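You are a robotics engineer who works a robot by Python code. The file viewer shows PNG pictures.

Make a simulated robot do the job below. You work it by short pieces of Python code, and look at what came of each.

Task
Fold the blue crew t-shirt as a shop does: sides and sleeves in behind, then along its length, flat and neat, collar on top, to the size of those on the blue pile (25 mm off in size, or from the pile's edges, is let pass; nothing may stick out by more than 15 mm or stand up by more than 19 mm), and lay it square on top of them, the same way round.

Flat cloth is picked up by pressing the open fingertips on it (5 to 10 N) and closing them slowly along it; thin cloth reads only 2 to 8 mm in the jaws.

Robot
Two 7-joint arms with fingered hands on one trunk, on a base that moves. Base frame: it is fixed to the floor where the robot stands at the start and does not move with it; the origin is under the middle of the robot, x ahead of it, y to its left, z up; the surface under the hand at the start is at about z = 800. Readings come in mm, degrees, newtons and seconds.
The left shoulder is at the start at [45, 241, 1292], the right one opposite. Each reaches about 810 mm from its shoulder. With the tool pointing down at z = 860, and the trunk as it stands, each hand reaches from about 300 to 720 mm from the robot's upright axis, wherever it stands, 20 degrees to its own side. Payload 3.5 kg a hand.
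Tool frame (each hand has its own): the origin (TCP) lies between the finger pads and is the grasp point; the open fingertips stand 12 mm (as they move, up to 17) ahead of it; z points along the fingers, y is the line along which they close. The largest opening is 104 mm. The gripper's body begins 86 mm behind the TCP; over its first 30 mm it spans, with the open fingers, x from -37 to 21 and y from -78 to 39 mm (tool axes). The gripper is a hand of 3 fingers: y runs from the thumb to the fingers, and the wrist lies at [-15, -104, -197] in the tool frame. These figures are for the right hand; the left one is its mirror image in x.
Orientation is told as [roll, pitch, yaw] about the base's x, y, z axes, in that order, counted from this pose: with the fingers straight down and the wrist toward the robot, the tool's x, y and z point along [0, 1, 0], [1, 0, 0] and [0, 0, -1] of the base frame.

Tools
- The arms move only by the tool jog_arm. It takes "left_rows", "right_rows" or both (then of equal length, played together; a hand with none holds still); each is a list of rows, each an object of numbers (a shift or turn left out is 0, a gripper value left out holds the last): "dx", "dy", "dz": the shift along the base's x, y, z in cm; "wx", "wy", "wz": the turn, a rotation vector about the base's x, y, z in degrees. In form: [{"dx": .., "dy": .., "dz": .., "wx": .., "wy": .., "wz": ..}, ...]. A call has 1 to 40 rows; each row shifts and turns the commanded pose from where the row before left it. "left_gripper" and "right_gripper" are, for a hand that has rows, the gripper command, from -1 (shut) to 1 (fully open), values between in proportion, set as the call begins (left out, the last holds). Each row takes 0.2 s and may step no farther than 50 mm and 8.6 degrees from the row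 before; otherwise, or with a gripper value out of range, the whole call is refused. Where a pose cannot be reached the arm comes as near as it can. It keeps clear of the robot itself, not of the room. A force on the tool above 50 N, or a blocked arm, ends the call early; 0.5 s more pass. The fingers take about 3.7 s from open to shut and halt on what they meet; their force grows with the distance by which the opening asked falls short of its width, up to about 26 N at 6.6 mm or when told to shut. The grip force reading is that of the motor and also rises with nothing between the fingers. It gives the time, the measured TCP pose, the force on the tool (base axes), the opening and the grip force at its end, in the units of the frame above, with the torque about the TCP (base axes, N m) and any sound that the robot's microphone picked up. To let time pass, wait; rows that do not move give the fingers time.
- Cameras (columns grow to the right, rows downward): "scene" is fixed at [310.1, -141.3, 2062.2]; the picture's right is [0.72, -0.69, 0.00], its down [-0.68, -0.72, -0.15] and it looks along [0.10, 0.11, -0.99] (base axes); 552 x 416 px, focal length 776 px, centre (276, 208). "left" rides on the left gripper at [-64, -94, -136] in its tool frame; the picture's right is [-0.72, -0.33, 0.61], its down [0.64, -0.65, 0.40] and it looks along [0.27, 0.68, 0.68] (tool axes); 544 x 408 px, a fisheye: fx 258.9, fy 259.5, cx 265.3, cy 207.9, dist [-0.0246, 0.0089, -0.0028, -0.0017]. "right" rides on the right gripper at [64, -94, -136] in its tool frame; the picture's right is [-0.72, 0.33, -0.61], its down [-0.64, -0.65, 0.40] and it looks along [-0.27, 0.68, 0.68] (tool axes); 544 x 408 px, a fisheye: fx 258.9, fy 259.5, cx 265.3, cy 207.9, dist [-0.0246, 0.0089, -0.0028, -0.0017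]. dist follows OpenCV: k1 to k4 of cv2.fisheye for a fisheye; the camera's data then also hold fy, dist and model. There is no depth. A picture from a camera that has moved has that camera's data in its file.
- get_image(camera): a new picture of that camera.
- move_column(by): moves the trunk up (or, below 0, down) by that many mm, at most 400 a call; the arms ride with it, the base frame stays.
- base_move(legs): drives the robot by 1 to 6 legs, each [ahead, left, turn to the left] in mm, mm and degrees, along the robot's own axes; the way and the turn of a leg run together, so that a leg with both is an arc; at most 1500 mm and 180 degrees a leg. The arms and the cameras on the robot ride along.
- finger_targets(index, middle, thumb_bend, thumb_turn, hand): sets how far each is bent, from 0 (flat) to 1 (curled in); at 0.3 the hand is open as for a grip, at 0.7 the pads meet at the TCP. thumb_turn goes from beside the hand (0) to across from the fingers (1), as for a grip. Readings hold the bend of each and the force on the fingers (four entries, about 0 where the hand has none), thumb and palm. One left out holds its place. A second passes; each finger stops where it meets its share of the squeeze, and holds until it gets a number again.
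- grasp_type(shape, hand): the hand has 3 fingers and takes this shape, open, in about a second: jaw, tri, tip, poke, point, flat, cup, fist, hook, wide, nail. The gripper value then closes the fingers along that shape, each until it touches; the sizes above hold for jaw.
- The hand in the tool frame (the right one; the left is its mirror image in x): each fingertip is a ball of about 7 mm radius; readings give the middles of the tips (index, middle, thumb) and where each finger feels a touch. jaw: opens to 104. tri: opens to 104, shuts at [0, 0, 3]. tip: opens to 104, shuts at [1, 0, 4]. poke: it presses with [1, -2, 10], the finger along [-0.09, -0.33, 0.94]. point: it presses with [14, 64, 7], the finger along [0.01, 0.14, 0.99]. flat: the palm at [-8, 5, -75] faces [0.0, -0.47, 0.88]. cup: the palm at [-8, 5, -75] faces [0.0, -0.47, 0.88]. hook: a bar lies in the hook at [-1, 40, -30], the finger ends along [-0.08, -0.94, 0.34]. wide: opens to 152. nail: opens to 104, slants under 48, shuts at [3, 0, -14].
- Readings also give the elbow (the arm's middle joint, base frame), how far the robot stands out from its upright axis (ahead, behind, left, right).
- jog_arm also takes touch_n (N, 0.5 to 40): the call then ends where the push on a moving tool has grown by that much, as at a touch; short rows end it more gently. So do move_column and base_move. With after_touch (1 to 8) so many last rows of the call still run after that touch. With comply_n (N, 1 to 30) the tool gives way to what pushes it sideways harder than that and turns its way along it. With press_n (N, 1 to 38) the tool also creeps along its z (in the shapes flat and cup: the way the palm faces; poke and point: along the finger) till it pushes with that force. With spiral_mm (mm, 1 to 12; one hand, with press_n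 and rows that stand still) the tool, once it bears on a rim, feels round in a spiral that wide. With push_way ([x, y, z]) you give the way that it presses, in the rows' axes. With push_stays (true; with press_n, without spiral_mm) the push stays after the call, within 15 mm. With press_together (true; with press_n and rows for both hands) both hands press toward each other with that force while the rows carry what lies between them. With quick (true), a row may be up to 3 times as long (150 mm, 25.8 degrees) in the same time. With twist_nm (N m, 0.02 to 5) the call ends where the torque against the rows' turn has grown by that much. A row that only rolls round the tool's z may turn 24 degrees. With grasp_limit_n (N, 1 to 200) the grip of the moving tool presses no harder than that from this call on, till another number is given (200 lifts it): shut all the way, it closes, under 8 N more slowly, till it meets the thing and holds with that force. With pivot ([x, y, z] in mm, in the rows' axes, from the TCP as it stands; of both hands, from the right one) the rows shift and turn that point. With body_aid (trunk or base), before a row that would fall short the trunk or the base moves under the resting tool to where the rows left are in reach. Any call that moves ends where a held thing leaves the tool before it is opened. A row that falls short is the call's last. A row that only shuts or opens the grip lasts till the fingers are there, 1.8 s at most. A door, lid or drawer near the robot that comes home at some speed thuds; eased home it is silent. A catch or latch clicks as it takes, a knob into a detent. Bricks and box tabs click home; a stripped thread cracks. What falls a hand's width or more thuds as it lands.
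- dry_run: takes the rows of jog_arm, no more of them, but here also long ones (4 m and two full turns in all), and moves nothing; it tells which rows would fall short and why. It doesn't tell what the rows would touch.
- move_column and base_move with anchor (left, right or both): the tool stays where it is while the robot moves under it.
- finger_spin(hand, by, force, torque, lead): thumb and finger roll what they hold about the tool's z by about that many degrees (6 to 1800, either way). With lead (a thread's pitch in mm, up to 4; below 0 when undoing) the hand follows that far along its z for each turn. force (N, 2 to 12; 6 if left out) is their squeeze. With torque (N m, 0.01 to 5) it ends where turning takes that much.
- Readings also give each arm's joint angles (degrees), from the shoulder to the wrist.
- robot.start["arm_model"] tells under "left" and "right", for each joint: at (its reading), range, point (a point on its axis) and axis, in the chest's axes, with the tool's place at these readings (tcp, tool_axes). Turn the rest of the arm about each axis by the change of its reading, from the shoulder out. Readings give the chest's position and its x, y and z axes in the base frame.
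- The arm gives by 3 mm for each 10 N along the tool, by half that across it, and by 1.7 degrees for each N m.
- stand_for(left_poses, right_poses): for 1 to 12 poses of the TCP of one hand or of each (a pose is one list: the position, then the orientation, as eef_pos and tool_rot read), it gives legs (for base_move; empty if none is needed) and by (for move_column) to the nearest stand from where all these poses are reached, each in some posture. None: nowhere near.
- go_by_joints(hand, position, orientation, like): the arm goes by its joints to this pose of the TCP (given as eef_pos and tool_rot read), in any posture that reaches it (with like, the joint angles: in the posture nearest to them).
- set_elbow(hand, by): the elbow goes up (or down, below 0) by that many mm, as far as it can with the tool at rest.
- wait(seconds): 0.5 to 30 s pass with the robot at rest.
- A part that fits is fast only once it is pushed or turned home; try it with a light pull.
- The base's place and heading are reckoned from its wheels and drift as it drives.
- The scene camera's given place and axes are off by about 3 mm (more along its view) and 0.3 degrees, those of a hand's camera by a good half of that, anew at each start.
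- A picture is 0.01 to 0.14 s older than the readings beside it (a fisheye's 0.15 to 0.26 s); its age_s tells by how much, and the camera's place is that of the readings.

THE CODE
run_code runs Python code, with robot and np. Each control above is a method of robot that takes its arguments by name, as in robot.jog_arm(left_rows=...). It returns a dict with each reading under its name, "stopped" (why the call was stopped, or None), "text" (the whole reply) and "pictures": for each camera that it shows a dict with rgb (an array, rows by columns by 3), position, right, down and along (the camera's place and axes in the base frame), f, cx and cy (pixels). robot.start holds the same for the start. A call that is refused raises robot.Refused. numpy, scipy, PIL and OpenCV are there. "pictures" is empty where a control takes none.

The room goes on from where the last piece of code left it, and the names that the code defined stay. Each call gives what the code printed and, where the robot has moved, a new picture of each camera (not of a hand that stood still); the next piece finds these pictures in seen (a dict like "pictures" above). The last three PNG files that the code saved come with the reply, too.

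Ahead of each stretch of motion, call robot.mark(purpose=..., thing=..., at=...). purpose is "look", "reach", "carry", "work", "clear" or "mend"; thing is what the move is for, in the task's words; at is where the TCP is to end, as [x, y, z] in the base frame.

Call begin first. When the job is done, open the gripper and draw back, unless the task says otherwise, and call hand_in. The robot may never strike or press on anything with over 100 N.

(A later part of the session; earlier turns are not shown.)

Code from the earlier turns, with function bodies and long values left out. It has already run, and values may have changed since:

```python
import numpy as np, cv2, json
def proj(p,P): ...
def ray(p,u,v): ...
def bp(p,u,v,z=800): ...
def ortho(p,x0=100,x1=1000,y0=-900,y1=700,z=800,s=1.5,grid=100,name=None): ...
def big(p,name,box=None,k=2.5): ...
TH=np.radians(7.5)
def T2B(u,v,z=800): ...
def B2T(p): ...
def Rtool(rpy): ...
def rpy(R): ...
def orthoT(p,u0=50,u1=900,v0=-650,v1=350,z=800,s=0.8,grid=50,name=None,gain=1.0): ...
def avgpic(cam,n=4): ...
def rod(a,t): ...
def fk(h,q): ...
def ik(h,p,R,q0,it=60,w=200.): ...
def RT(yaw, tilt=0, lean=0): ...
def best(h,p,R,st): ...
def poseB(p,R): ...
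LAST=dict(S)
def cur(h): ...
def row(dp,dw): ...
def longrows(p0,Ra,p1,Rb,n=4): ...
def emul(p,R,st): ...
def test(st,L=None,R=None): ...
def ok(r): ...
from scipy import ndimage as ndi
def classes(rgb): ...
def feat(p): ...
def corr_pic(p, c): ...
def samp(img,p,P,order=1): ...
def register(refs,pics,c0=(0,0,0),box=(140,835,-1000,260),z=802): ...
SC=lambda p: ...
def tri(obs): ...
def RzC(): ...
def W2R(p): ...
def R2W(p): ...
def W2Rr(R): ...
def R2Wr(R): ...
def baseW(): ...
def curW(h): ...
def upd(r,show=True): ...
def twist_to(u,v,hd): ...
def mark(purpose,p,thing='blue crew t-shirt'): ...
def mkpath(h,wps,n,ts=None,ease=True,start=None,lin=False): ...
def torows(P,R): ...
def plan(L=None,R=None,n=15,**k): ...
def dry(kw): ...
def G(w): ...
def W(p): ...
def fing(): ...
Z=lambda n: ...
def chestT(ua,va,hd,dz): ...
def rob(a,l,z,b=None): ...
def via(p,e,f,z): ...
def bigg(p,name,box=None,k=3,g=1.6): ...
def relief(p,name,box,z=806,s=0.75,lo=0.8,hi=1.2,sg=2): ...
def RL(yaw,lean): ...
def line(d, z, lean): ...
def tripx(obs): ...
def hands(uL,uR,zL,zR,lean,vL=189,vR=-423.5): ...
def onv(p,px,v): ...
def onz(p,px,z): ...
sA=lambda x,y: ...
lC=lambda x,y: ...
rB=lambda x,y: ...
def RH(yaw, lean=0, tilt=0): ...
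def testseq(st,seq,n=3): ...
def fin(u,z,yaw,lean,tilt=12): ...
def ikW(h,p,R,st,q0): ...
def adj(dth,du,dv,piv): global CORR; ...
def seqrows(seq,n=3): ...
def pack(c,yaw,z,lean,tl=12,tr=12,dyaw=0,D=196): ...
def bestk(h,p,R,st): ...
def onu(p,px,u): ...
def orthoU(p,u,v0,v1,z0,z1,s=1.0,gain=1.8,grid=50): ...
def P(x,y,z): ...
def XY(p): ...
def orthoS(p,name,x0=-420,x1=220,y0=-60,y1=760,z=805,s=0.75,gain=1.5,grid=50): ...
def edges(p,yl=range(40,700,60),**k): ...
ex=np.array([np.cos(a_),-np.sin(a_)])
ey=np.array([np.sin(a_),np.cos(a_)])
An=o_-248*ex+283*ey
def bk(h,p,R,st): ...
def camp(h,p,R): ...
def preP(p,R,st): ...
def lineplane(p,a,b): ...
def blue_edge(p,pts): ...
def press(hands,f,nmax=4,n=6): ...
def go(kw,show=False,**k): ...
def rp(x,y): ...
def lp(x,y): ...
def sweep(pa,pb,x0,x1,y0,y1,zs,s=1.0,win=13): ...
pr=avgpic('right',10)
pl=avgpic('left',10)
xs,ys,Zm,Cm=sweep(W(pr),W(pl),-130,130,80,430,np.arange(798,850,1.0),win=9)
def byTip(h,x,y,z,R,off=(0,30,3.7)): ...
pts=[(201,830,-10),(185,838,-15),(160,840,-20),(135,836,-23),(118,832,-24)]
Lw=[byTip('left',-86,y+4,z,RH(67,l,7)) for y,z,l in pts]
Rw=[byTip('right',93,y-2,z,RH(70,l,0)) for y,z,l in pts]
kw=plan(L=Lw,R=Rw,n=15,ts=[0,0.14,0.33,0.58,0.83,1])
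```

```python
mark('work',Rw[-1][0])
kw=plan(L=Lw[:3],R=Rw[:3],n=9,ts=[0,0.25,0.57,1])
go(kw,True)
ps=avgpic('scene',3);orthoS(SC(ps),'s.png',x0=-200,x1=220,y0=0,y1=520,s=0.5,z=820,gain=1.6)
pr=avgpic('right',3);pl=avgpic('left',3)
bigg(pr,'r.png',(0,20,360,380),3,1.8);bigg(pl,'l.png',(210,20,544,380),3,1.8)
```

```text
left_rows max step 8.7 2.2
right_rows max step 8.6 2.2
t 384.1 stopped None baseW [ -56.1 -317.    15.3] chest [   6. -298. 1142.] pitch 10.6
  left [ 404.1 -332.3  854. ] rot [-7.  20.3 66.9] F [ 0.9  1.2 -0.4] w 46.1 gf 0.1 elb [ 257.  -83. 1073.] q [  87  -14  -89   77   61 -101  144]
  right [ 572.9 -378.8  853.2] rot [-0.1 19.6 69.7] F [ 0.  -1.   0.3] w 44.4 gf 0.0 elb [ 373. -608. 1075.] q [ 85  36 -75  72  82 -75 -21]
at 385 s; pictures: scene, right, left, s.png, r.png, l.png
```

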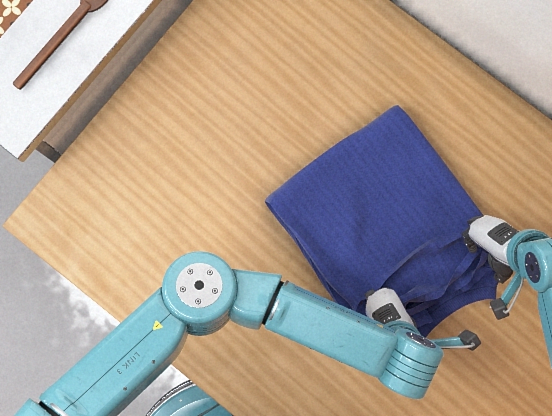

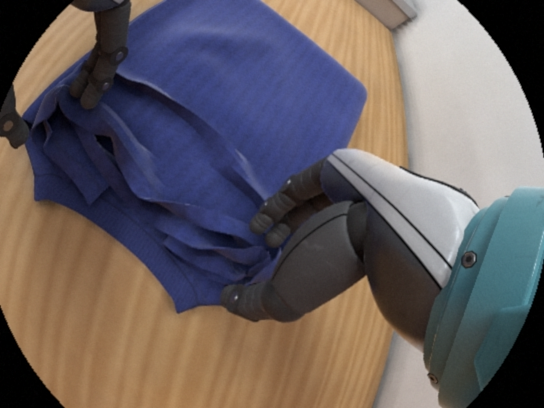

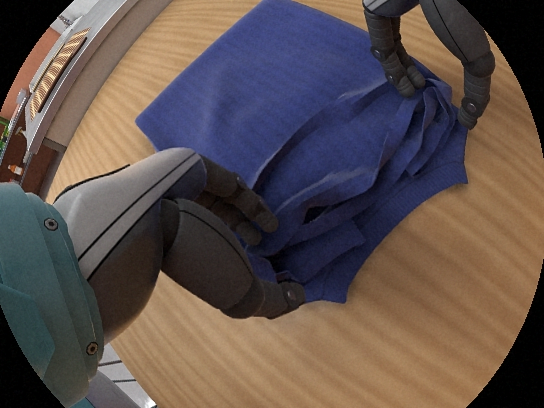

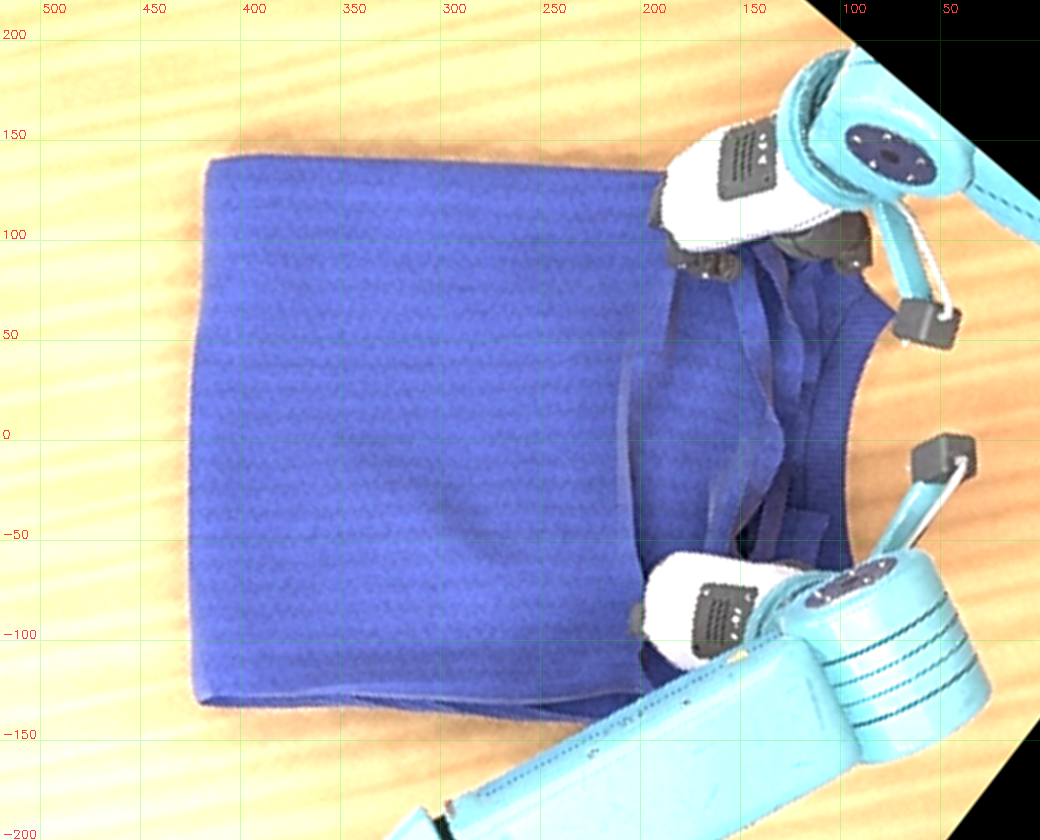

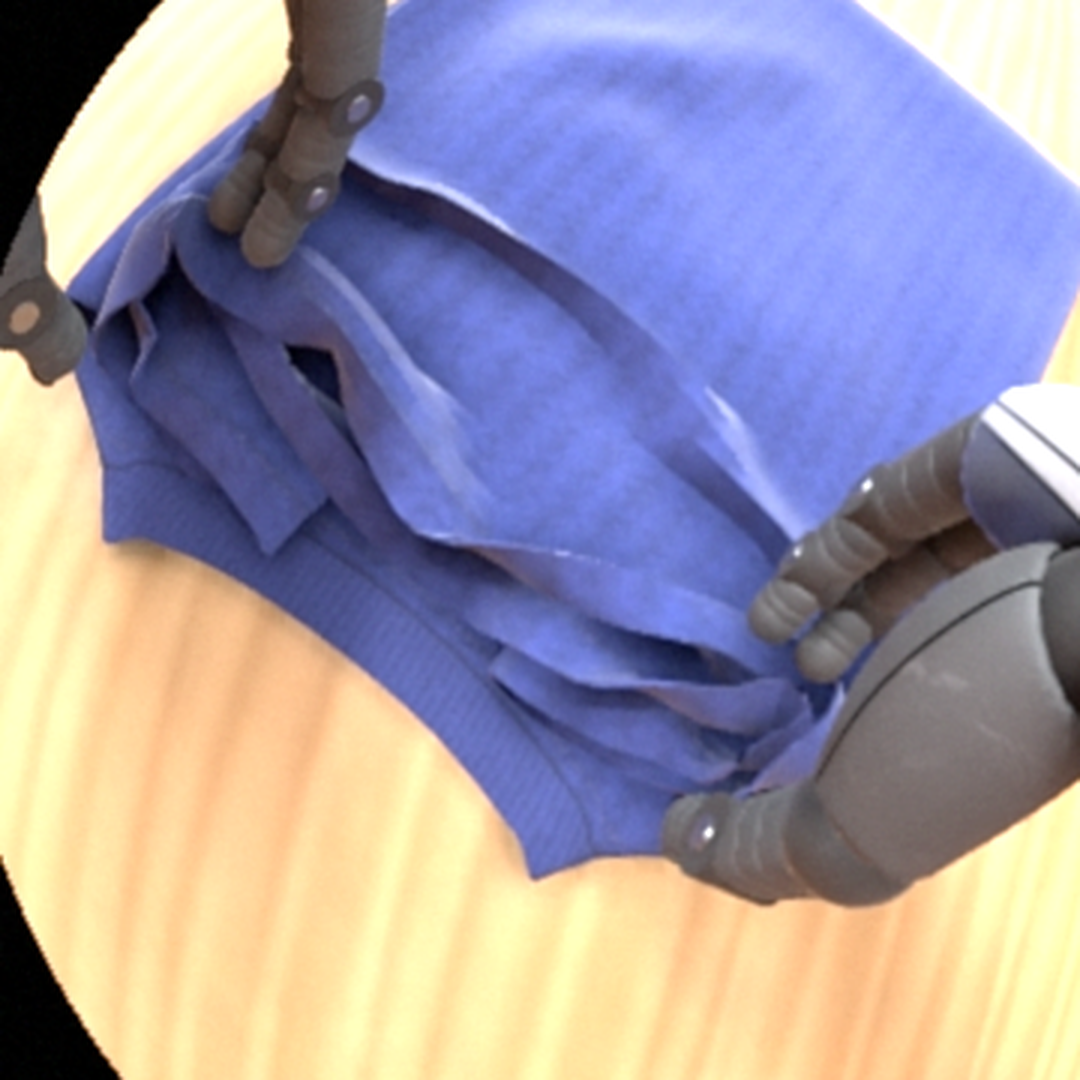

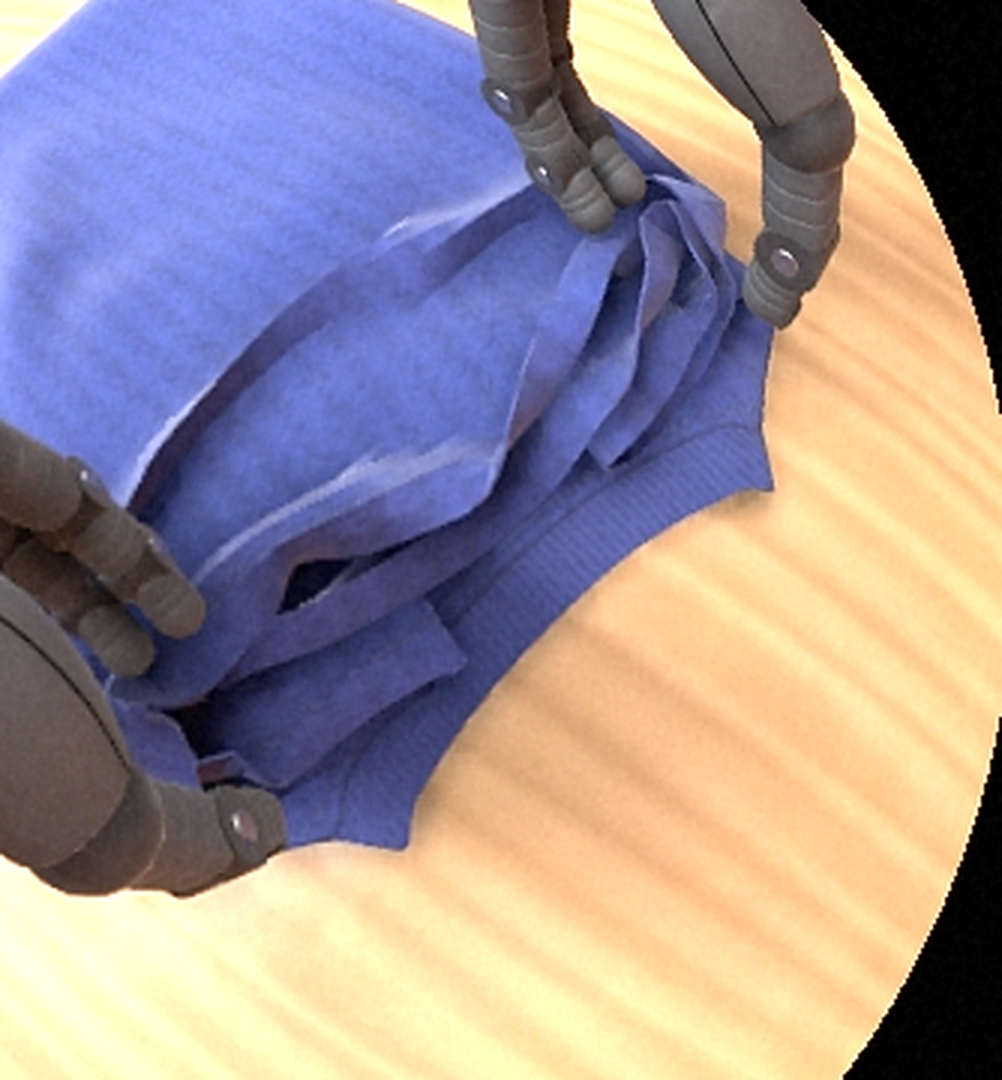

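```python
pts=[(145,834,-22),(128,830,-23),(112,829,-24),(110,850,-22)]
Lw=[byTip('left',-87,y+4,z,RH(67,l,7)) for y,z,l in pts]+[(P(-90,150,915),RH(64,-12,8))]
Rw=[byTip('right',95,y-2,z,RH(70,l,0)) for y,z,l in pts]+[(P(95,150,915),RH(70,-12,0))]
kw=plan(L=Lw,R=Rw,n=16,ts=[0,0.18,0.36,0.52,0.68,1])
if dry(kw):
    go(kw,True)
    ps=avgpic('scene',3);orthoS(SC(ps),'s.png',x0=-200,x1=220,y0=0,y1=520,s=0.5,z=820,gain=1.6)
    pr=avgpic('right',8);pl=avgpic('left',8)
    bigg(pr,'r.png',(0,60,340,400),3,1.8);bigg(pl,'l.png',(210,60,544,400),3,1.8)
    xs,ys,Zm,Cm=sweep(W(pr),W(pl),-130,130,60,430,np.arange(798,850,1.0),win=9)
    print('y   ',[int(ys[j]) for j in range(10,len(ys),20)])
    for i in range(10,len(xs),20): print(int(xs[i]),[int(Zm[i,j]-800) if Cm[i,j]>0.5 else '.' for j in range(10,len(ys),20)])
```

```text
left_rows max step 21.2 2.3
right_rows max step 22.6 2.2
every row is in reach
t 388.4 stopped None baseW [ -56.1 -317.    15.3] chest [   6. -299. 1142.] pitch 10.6
  left [ 404.4 -318.6  915.2] rot [-8.  11.9 63.7] F [ 0.4  0.4 -0.6] w 46.1 gf 0.1 elb [ 263.  -86. 1130.] q [  99  -15  -91   81   68 -106  145]
  right [ 585.3 -362.6  915.2] rot [ 0.2 12.4 70.2] F [-0.  -0.9  0.3] w 44.4 gf 0.1 elb [ 375. -611. 1093.] q [ 88  37 -70  72  86 -76 -22]
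y    [420, 400, 380, 360, 340, 320, 300, 280, 260, 240, 220, 200, 180, 160, 140, 120, 100, 80]
120 [21, 49, 45, 46, 41, 41, '.', '.', '.', '.', '.', '.', 36, 34, '.', '.', 31, 3]
100 [20, 37, 45, 44, 38, 35, 34, 32, '.', '.', '.', 22, 28, 25, 26, 34, 31, 1]
80 [19, 34, 43, 41, 35, 32, 30, 29, 29, 29, 26, 28, 33, 25, 24, 27, 24, 4]
60 [19, 33, 41, 34, 30, 29, 29, 29, 29, 30, 29, 31, 33, 25, 26, 32, 30, 7]
40 [20, 34, 36, 30, 28, 27, 27, 27, 28, 30, 29, 33, 28, 27, 27, 35, 23, 10]
20 [20, 34, 33, 29, 28, 27, 26, 26, 27, 28, 31, 38, 26, 26, 25, 31, 21, 12]
0 [19, 33, 49, 30, 30, 29, 27, 27, 28, 29, 33, 49, 27, 24, 29, 29, 23, 11]
-20 [20, 34, 35, 33, 34, 34, 33, 30, 31, 31, 35, 49, 49, 30, 35, 30, 16, 11]
-40 [20, 36, 37, 34, 34, 35, 37, 36, 36, 35, 36, 49, 49, 49, 45, 42, 19, 9]
-60 [21, 39, 49, 35, '.', '.', '.', '.', '.', -2, 23, 38, 25, 49, 42, 28, 26, 2]
-80 [22, 49, '.', '.', '.', '.', '.', '.', '.', '.', '.', 49, 49, 27, 24, 11, 14, 12]
-100 ['.', '.', '.', '.', '.', '.', '.', '.', '.', '.', '.', 35, 32, '.', -2, -2, 15, '.']
-120 ['.', '.', '.', '.', '.', '.', '.', 24, '.', 24, 24, 26, 28, '.', '.', 26, 13, '.']
at 388 s; pictures: scene, right, left, s.png, r.png, l.png
```

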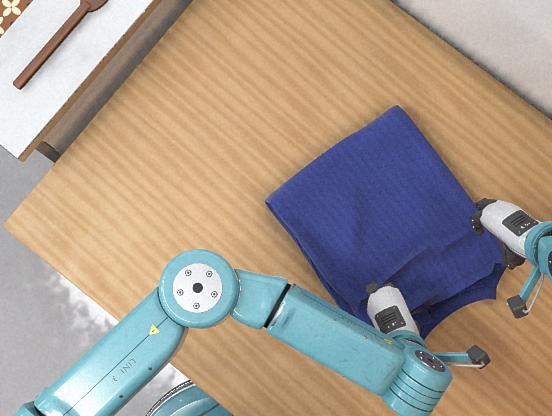

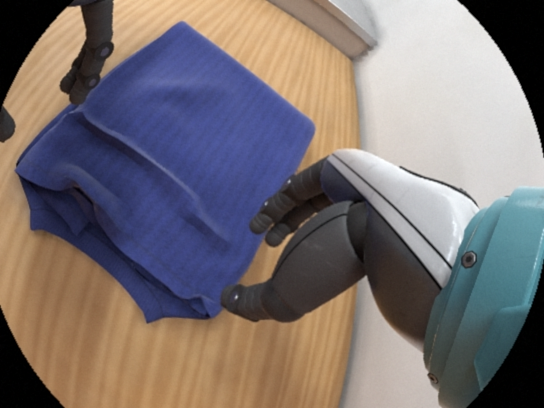

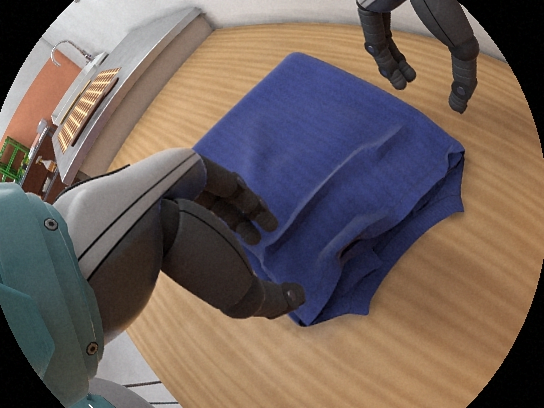

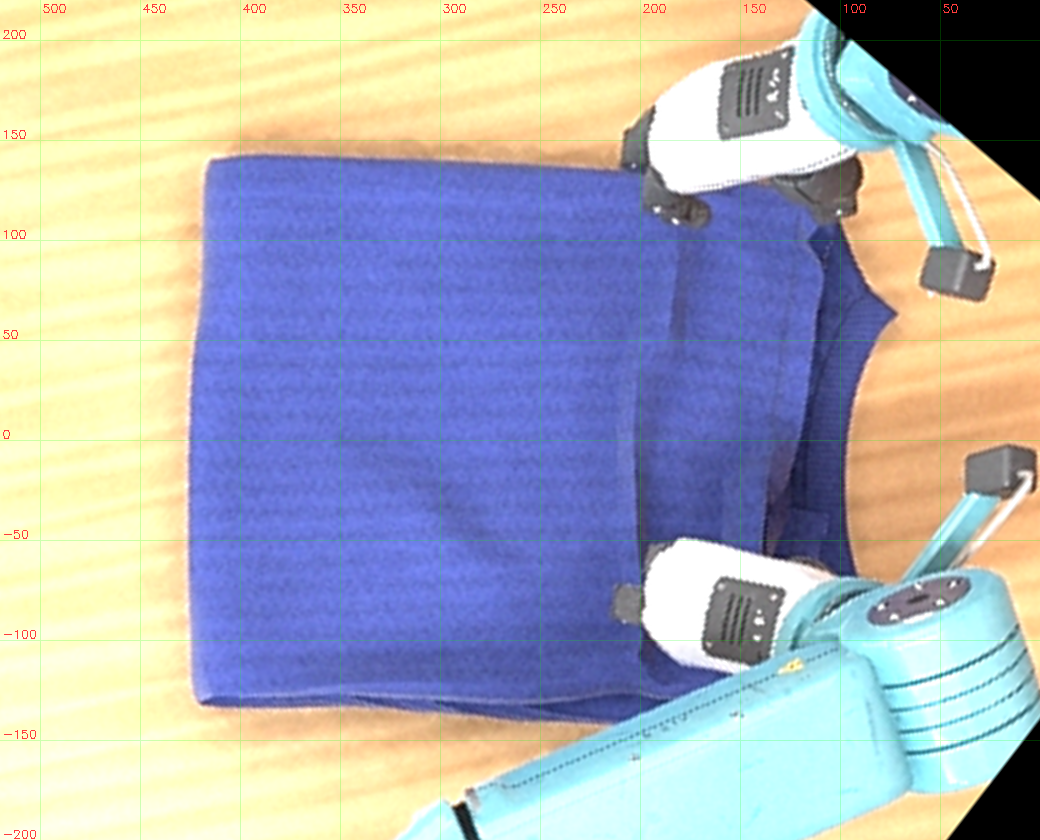

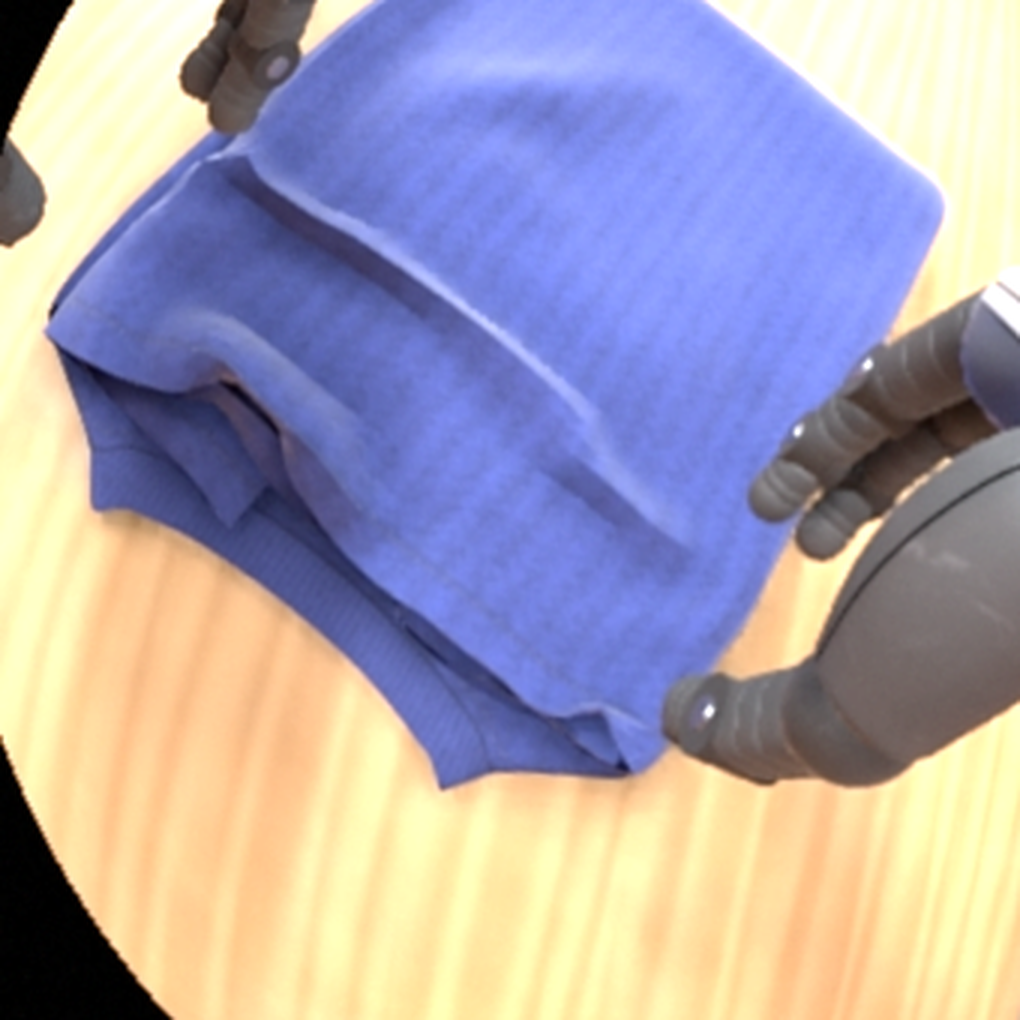

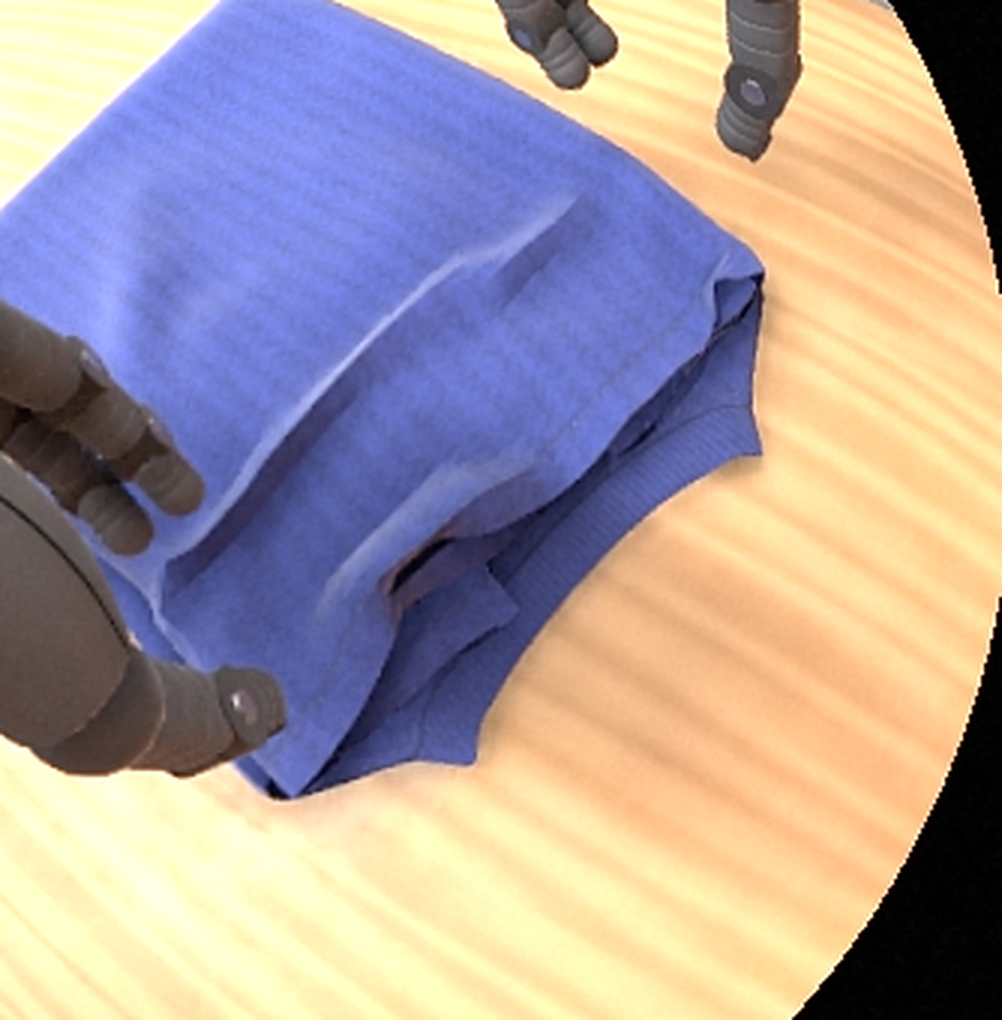

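```python
for ub in (-330,-380,-430):
  for ln in (85,72):
    st=(ub,-180,0,-150)
    seq=[[((262,-92,825),RH(-10,0,8)),((262,-268,825),RH(-2,0,0))],
         [((180,-80,930),RH(-5,30,4)),((180,-280,930),RH(2,30,-4))],
         [((40,-73,860),RH(-5,65,4)),((40,-287,860),RH(5,65,-4))],
         [((45,-73,806),RH(-5,ln,4)),((45,-287,806),RH(5,ln,-4))],
         [((111,-73,806),RH(-5,ln,4)),((111,-287,806),RH(5,ln,-4))],
         [((150,-73,960),RH(-5,50,4)),((150,-287,960),RH(5,50,-4))],
         [((215,-73,1195),RH(-5,20,4)),((215,-287,1195),RH(5,20,-4))]]
    print(ub,ln,testseq(st,seq))
```

```text
-330 85 left hand would fall short: row 19, 20, 21 (row 19: joint 4 at its end (1 is at the shoulder); short by 70.0 mm and 9.0 degrees; another posture of the arm reaches the la | right hand would fall short: row 19, 20, 21 (row 19: joint 4 at its end (1 is at the shoulder); short by 71.0 mm and 9.0 degrees; another posture of the arm reaches the l
-330 72 left hand would fall short: row 19, 20, 21 (row 19: joint 4 at its end (1 is at the shoulder); short by 70.0 mm and 9.0 degrees; another posture of the arm reaches the la | right hand would fall short: row 19, 20, 21 (row 19: joint 4 at its end (1 is at the shoulder); short by 71.0 mm and 9.0 degrees; another posture of the arm reaches the l
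-380 85 every row is in reach
-380 72 every row is in reach
-430 85 every row is in reach
-430 72 every row is in reach
at 388 s; pictures: scene
```

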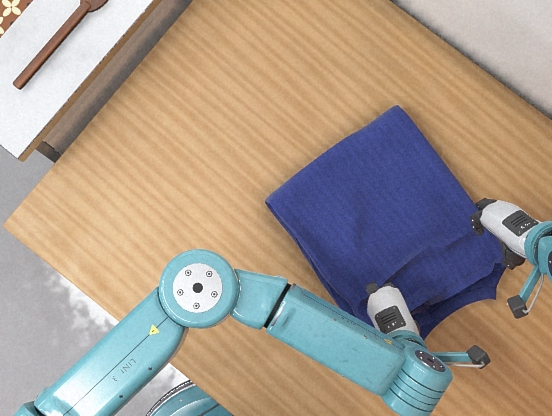

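```python
pts=[(190,858,-18),(181,832,-20),(150,831,-21),(125,830,-22),(104,830,-22),(102,852,-20)]
Lw=[byTip('left',-46,y,z,RH(66,l,6)) for y,z,l in pts]+[(P(-70,150,900),RH(64,-10,8))]
Rw=[(P(135,200,915),RH(72,-8,0)),(P(138,215,915),RH(72,-6,0)),(P(138,235,912),RH(72,-4,0)),(P(138,250,910),RH(72,-2,0)),(P(138,262,908),RH(72,0,0)),(P(135,270,905),RH(72,0,0)),(P(115,275,900),RH(72,0,0))]
kw=plan(L=Lw,R=Rw,n=24,ts=[0,0.2,0.33,0.48,0.61,0.72,0.83,1])
for l,r_ in zip(Lw,Rw): print(np.round(camp('left',*l)-camp('right',*r_)),end=' ')
if dry(kw):
    mark('work',Lw[4][0])
    go(kw,True,right_gripper=G(85))
    ps=avgpic('scene',3);orthoS(SC(ps),'s.png',x0=-200,x1=220,y0=0,y1=520,s=0.5,z=820,gain=1.6)
    pl=avgpic('left',6);bigg(pl,'l.png',(210,60,544,400),3,1.8)
```

```text
left_rows max step 26.4 2.7
right_rows max step 16.5 1.1
[-77.  -4. -28.] [-81. -16. -49.] [-91. -58. -43.] [-97. -89. -37.] [-104. -116.  -32.] [-106. -133.   -9.] [-109.  -88.   22.] left hand would fall short: row 13, 14, 15, 16, 17, 18, 19 (row 13: joint 2 at its end (1 is at the shoulder); short by 3.0 mm and 0.0 degrees; another posture of the arm reaches the last pose; with body_aid the robot looks for a place from which the rows are in reach)
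at 388 s; pictures: scene
```

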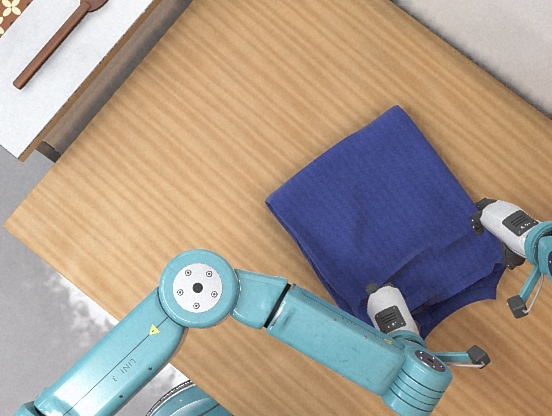

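```python
pts=[(190,858,-20),(181,832,-24),(150,831,-27),(125,830,-29),(104,830,-30),(102,852,-28)]
Lw=[byTip('left',-46,y,z,RH(52,l,4)) for y,z,l in pts]+[(P(-70,165,900),RH(58,-10,8))]
kw=plan(L=Lw,R=Rw,n=24,ts=[0,0.2,0.33,0.48,0.61,0.72,0.83,1])
for l,r_ in zip(Lw,Rw): print(np.round(camp('left',*l)-camp('right',*r_)),end=' ')
if dry(kw):
    mark('work',Lw[4][0])
    go(kw,True,right_gripper=G(85))
    ps=avgpic('scene',3);orthoS(SC(ps),'s.png',x0=-200,x1=220,y0=0,y1=520,s=0.5,z=820,gain=1.6)
    pl=avgpic('left',6);bigg(pl,'l.png',(210,60,544,400),3,1.8)
```

```text
left_rows max step 29.1 5.2
right_rows max step 16.5 1.1
[-91.  -4. -27.] [-90. -12. -46.] [-95. -49. -39.] [-99. -78. -33.] [-103. -103.  -27.] [-107. -119.   -4.] [-114.  -74.   22.] left hand would fall short: row 17, 19 (row 17: joint 2 at its end (1 is at the shoulder); short by 4.0 mm and 0.0 degrees; another posture of the arm reaches the last pose; with body_aid the robot looks for a place from which the rows are in reach)
at 388 s; pictures: scene
```

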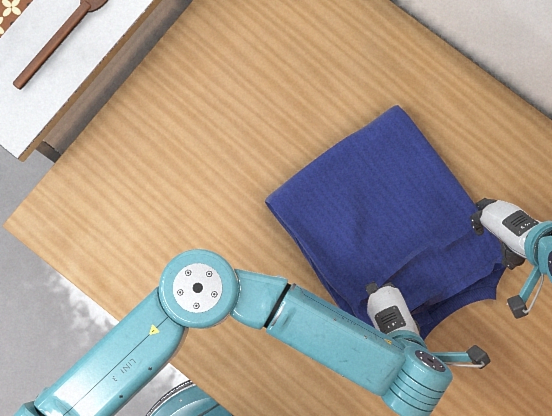

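```python
pts=[(190,858,-20),(181,832,-24),(152,831,-28),(130,830,-31),(110,830,-33),(112,852,-31)]
Lw=[byTip('left',-47,y,z,RH(50,l,4)) for y,z,l in pts]+[(P(-70,170,900),RH(58,-10,8))]
kw=plan(L=Lw,R=Rw,n=24,ts=[0,0.2,0.33,0.48,0.61,0.72,0.83,1])
if dry(kw):
    mark('work',Lw[4][0])
    go(kw,True,right_gripper=G(85))
    ps=avgpic('scene',3);orthoS(SC(ps),'s.png',x0=-200,x1=220,y0=0,y1=520,s=0.5,z=820,gain=1.6)
    pl=avgpic('left',6);bigg(pl,'l.png',(210,60,544,400),3,1.8)
```

```text
left_rows max step 26.9 6.2
right_rows max step 16.5 1.1
left hand would fall short: row 19, 20 (row 19: the arm would meet the other arm; short by 6.0 mm and 0.0 degrees; another posture of the arm reaches the last pose; with body_aid the robot looks for a place from which the rows are in reach)
at 388 s; pictures: scene
```

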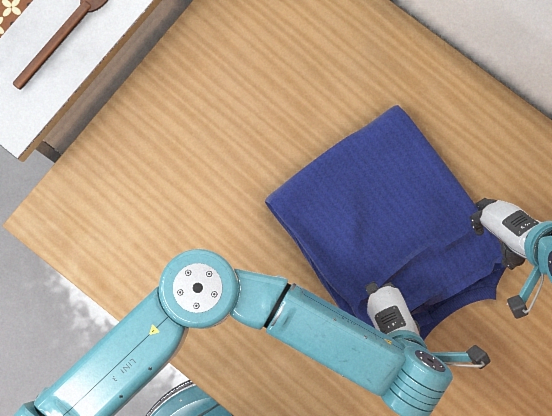

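```python
Rw=[(P(135,170,915),RH(72,-8,0))]+[(P(140,175,915),RH(72,-6,0))]*4+[(P(138,185,912),RH(72,-4,0)),(P(125,225,905),RH(72,0,0))]
kw=plan(L=Lw,R=Rw,n=24,ts=[0,0.2,0.33,0.48,0.61,0.72,0.83,1])
if dry(kw):
    mark('work',Lw[4][0])
    go(kw,True,right_gripper=G(85))
    ps=avgpic('scene',3);orthoS(SC(ps),'s.png',x0=-200,x1=220,y0=0,y1=520,s=0.5,z=820,gain=1.6)
    pl=avgpic('left',6);bigg(pl,'l.png',(210,60,544,400),3,1.8)
```

```text
left_rows max step 26.9 6.2
right_rows max step 12.2 1.1
every row is in reach
t 393.6 stopped None baseW [ -56.1 -317.    15.3] chest [   6. -299. 1143.] pitch 10.6
  left [ 429.6 -304.2  900.4] rot [-8.2 10.1 58.3] F [0.6 0.1 0.1] w 46.1 gf 0.0 elb [ 264.  -77. 1128.] q [  99  -13  -94   79   65 -100  137]
  right [ 631.1 -296.8  904.6] rot [ 0.  -0.2 71.9] F [ 0.3 -0.6  0.5] w 86.4 gf 0.1 elb [ 383. -561. 1080.] q [ 86  27 -66  56  90 -65 -35]
at 394 s; pictures: scene, right, left, s.png, l.png
```

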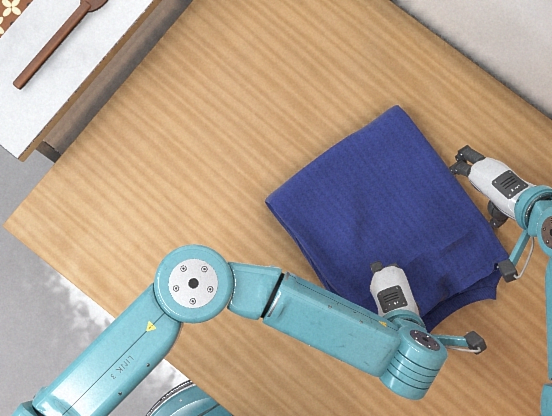

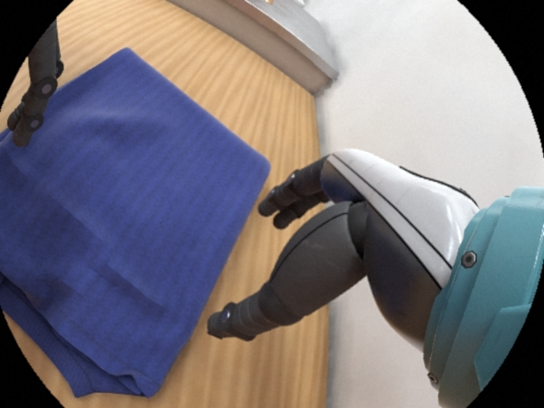

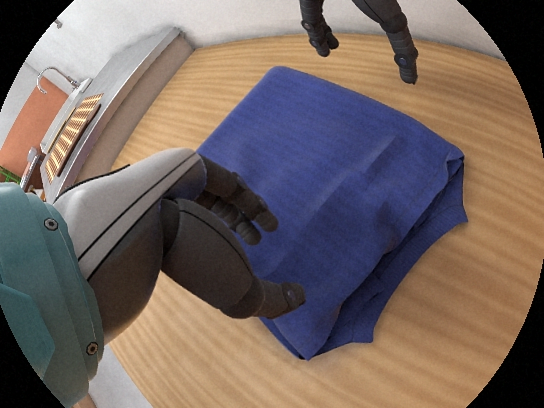

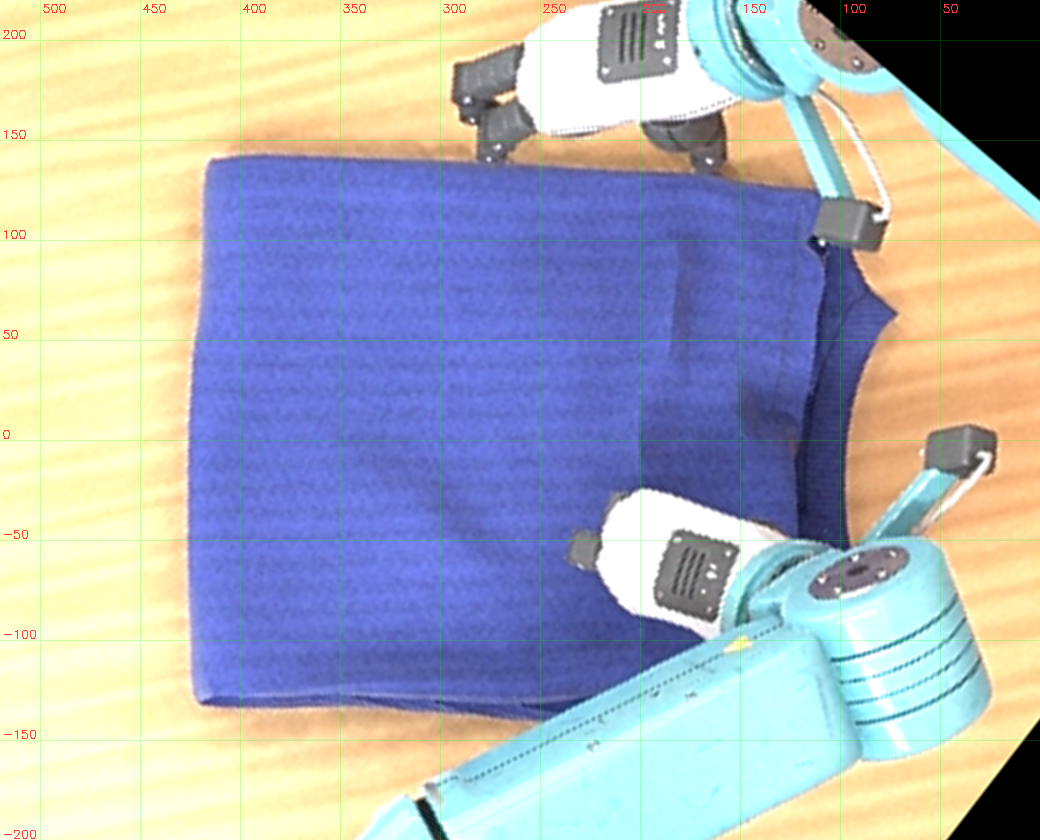

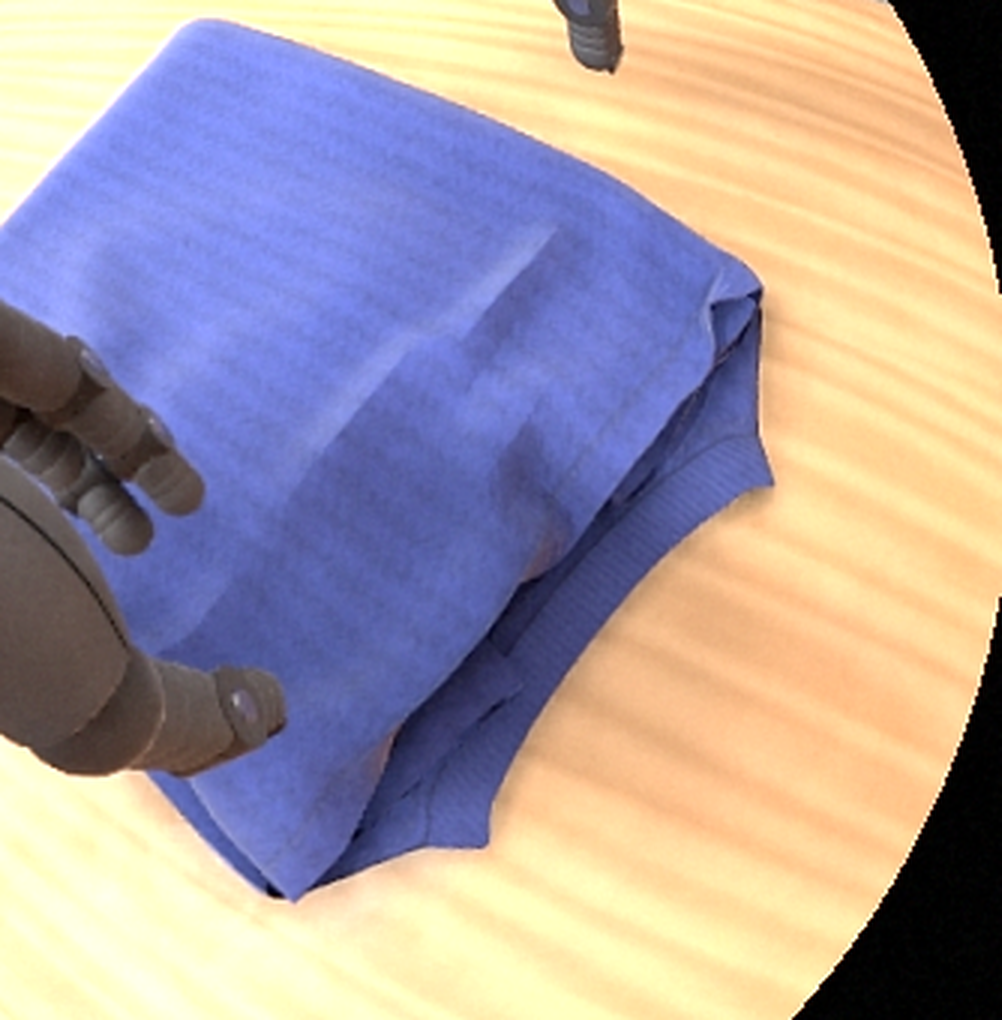

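```python
C0=np.array(P(-1,263,0)[:2]);th0=74.2
def packH(c,th,z):
    a=np.radians(th);f=np.array([np.cos(a),np.sin(a)]);l=np.array([-np.sin(a),np.cos(a)])
    pL=np.array(c)+15*f+88*l;pR=np.array(c)+15*f-88*l
    return ((pL[0],pL[1],z[0]),RH(th-12,0,7)),((pR[0],pR[1],z[1]),RH(th-2,0,0))
C1=np.array([572,-145.]);th1=15.3
l0,r0=packH(C0,th0,(834,834))
seq=[packH(C0+(C1-C0)*t,th0+(th1-th0)*t,(824,824)) for t in (0,0.25,0.5,0.75,1)]
print(np.round(camp('left',*l0)-camp('right',*r0)))
ok=dry(seqrows(seq))
if ok:
    lu,ru=packH(C0,th0,(872,872))
    kw=plan(L=[lu,l0],R=[ru,r0],n=10,ts=[0,0.65,1])
    if dry(kw):
        mark('reach',r0[0])
        go(kw,left_gripper=G(85))
        press(['left','right'],5,n=7)
        upd(LAST.copy());fing()
```

```text
[-82.  13.   7.]
every row is in reach
left_rows max step 29.2 2.0
right_rows max step 16.6 0.1
every row is in reach
press [1.2, 1.7] [np.float64(823.6), np.float64(822.8)]
press [2.9, 3.9] [np.float64(821.5), np.float64(820.5)]
press [4.3, 5.2] [np.float64(820.2), np.float64(819.8)]
t 401.8 stopped None baseW [ -56.1 -317.    15.3] chest [   5. -299. 1143.] pitch 10.6
  left [ 438.8 -192.7  820.2] rot [-7.  -0.1 61.9] F [0.4 1.7 4.3] w 74.6 gf 0.1 elb [ 258.  -18. 1095.] q [  94   -2 -106   87   55  -98  141]
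  right [ 607.4 -239.8  819.8] rot [-0.1 -0.4 71.9] F [ 0.2 -0.4  5.2] w 84.2 gf 0.0 elb [ 374. -523. 1037.] q [ 78  19 -68  52  84 -56 -34]
  left tips [[-6.1, 42.8, 3.9], [11.0, 46.0, 2.7], [0.1, -46.3, 2.9]] ff [0.0, 0.0, 0.1, 0.0, 0.1, 0.0] {'left_touch': [None, None, [-4.1, -42.6, 12.0]]}
  right tips [[4.2, 48.5, 4.7], [-10.0, 49.2, 4.2], [0.0, -50.7, 2.5]] ff [0.1, 0.0, 0.0, 0.2, 0.0, 0.1] {}
at 402 s; pictures: scene, right, left
```

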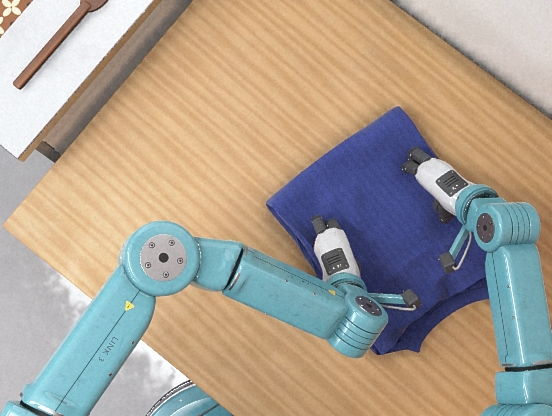

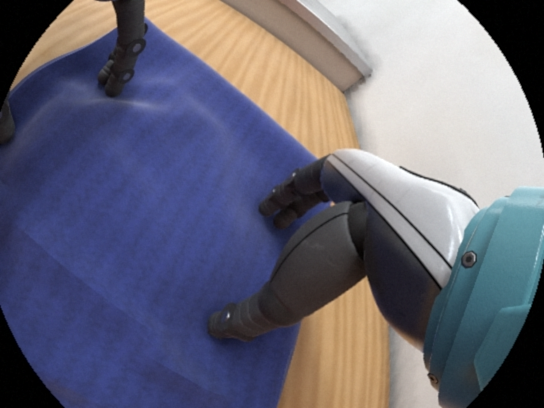

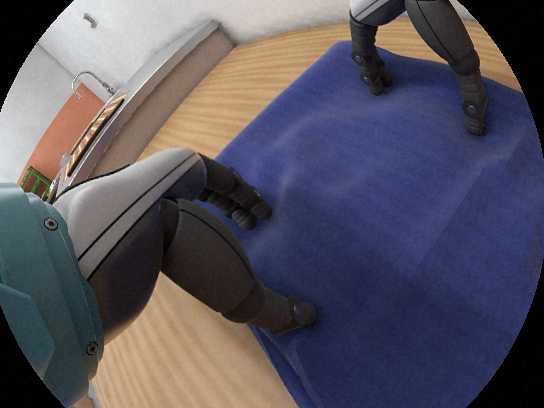

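```python
def rotplan(t0,t1,n):
    zl,zr=curW('left')[0][2],curW('right')[0][2]
    S=[packH(C0+(C1-C0)*t,th0+(th1-th0)*t,(zl,zr)) for t in np.linspace(t0,t1,5)[1:]]
    return plan(L=[s[0] for s in S],R=[s[1] for s in S],n=n,ts=[0,.25,.5,.75,1])
mark('carry',packH(C1,th1,(820,820))[1][0])
kw=rotplan(0,0.35,10)
if dry(kw):
    go(kw,True,press_n=4.5)
    ps=avgpic('scene',3);orthoT(SC(ps),250,820,-520,120,820,0.6,name='s.png',gain=1.5)
```

```text
left_rows max step 8.3 2.5
right_rows max step 1.5 2.5
every row is in reach
t 404.4 stopped None baseW [ -56.1 -317.    15.3] chest [   5. -299. 1143.] pitch 10.5
  left [ 475.  -137.3  819.6] rot [-6.9 -0.2 41.9] F [-1.4 -1.2  5.4] w 65.0 gf 0.3 elb [ 242.   50. 1110.] q [  97   11 -109   92   48  -80  121]
  right [ 616.5 -240.4  820.9] rot [-0.1  0.2 51.9] F [-0.4  0.8  4.9] w 76.8 gf 3.9 elb [ 374. -534. 1037.] q [ 78  21 -72  61  67 -52   0]
at 407 s; pictures: scene, right, left, s.png
```

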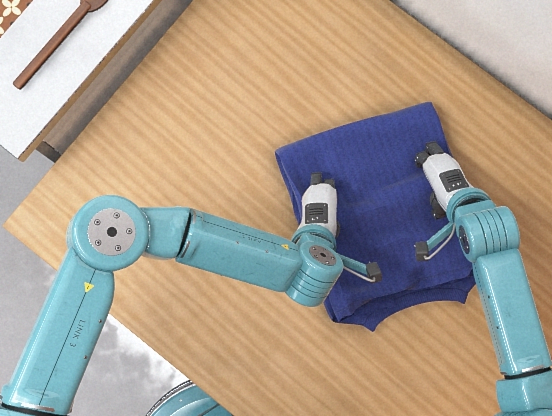

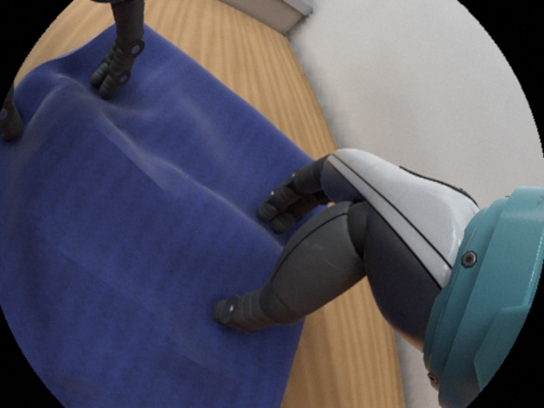

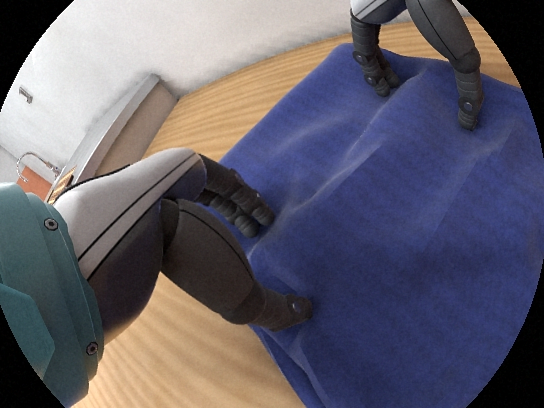

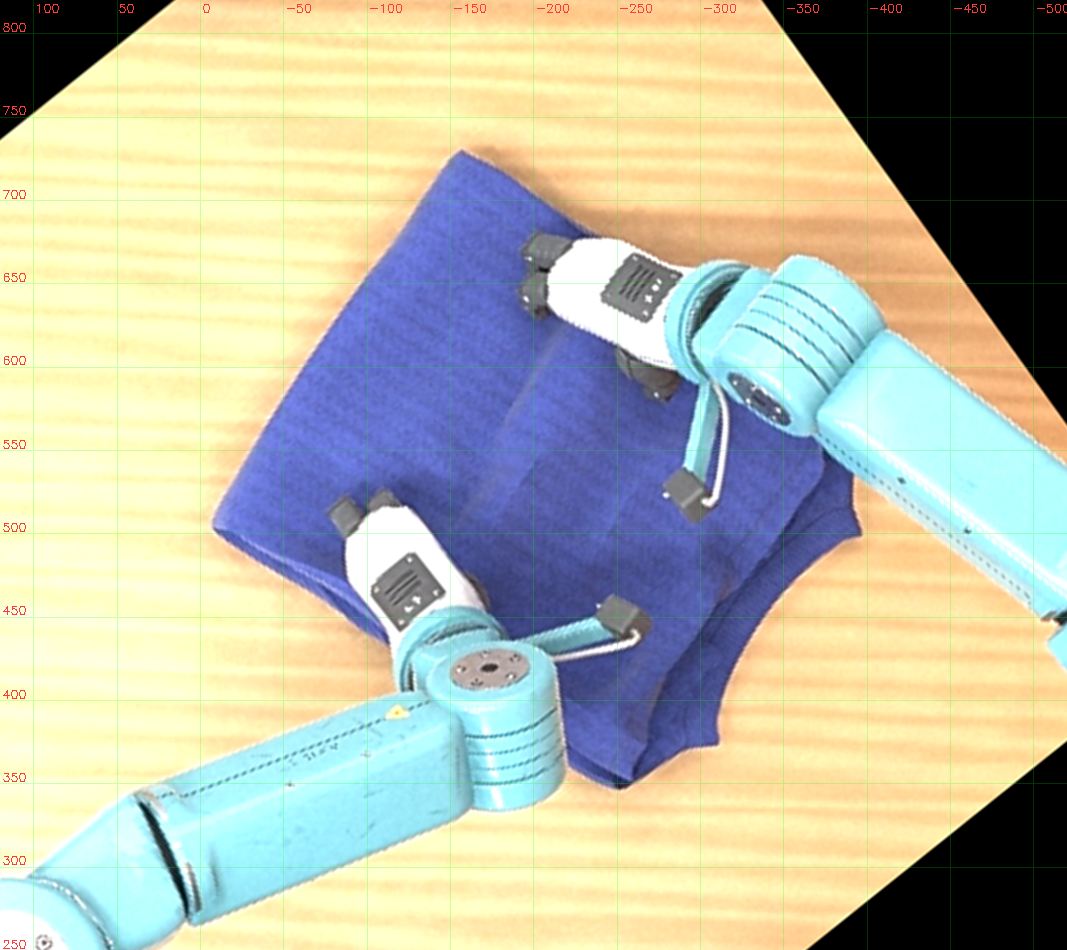

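```python
S=[packH(C0+(C1-C0)*t,th0+(th1-th0)*t,(822.5,823)) for t in np.linspace(0.35,1,6)[1:]]
s0=packH(C0+(C1-C0)*0.37,th0+(th1-th0)*0.37,(822.5,823))
kw=plan(L=[s0[0]]+[s[0] for s in S],R=[s0[1]]+[s[1] for s in S],n=16,ts=[0,0.06,.2,.4,.6,.8,1])
if dry(kw):
    go(kw,True,left_gripper=G(76),right_gripper=G(85))
    ps=avgpic('scene',3);orthoT(SC(ps),250,820,-520,120,820,0.6,name='s.png',gain=1.5)
```

```text
left_rows max step 10.8 3.3
right_rows max step 2.2 3.3
every row is in reach
t 410.9 stopped None baseW [ -56.1 -317.    15.3] chest [   6. -299. 1141.] pitch 10.6
  left [563.5 -54.9 821.5] rot [-7.   0.2  3.3] F [-0.9 -0.4  2.1] w 46.8 gf 0.0 elb [ 221.   93. 1112.] q [  98   20 -110   68   70  -38   54]
  right [ 610.5 -227.3  821.2] rot [-0.1  0.  13.3] F [ 0.5 -0.5  2.7] w 72.5 gf 0.5 elb [ 371. -507. 1030.] q [ 78  16 -74  69  36 -68  58]
at 413 s; pictures: scene, right, left, s.png
```

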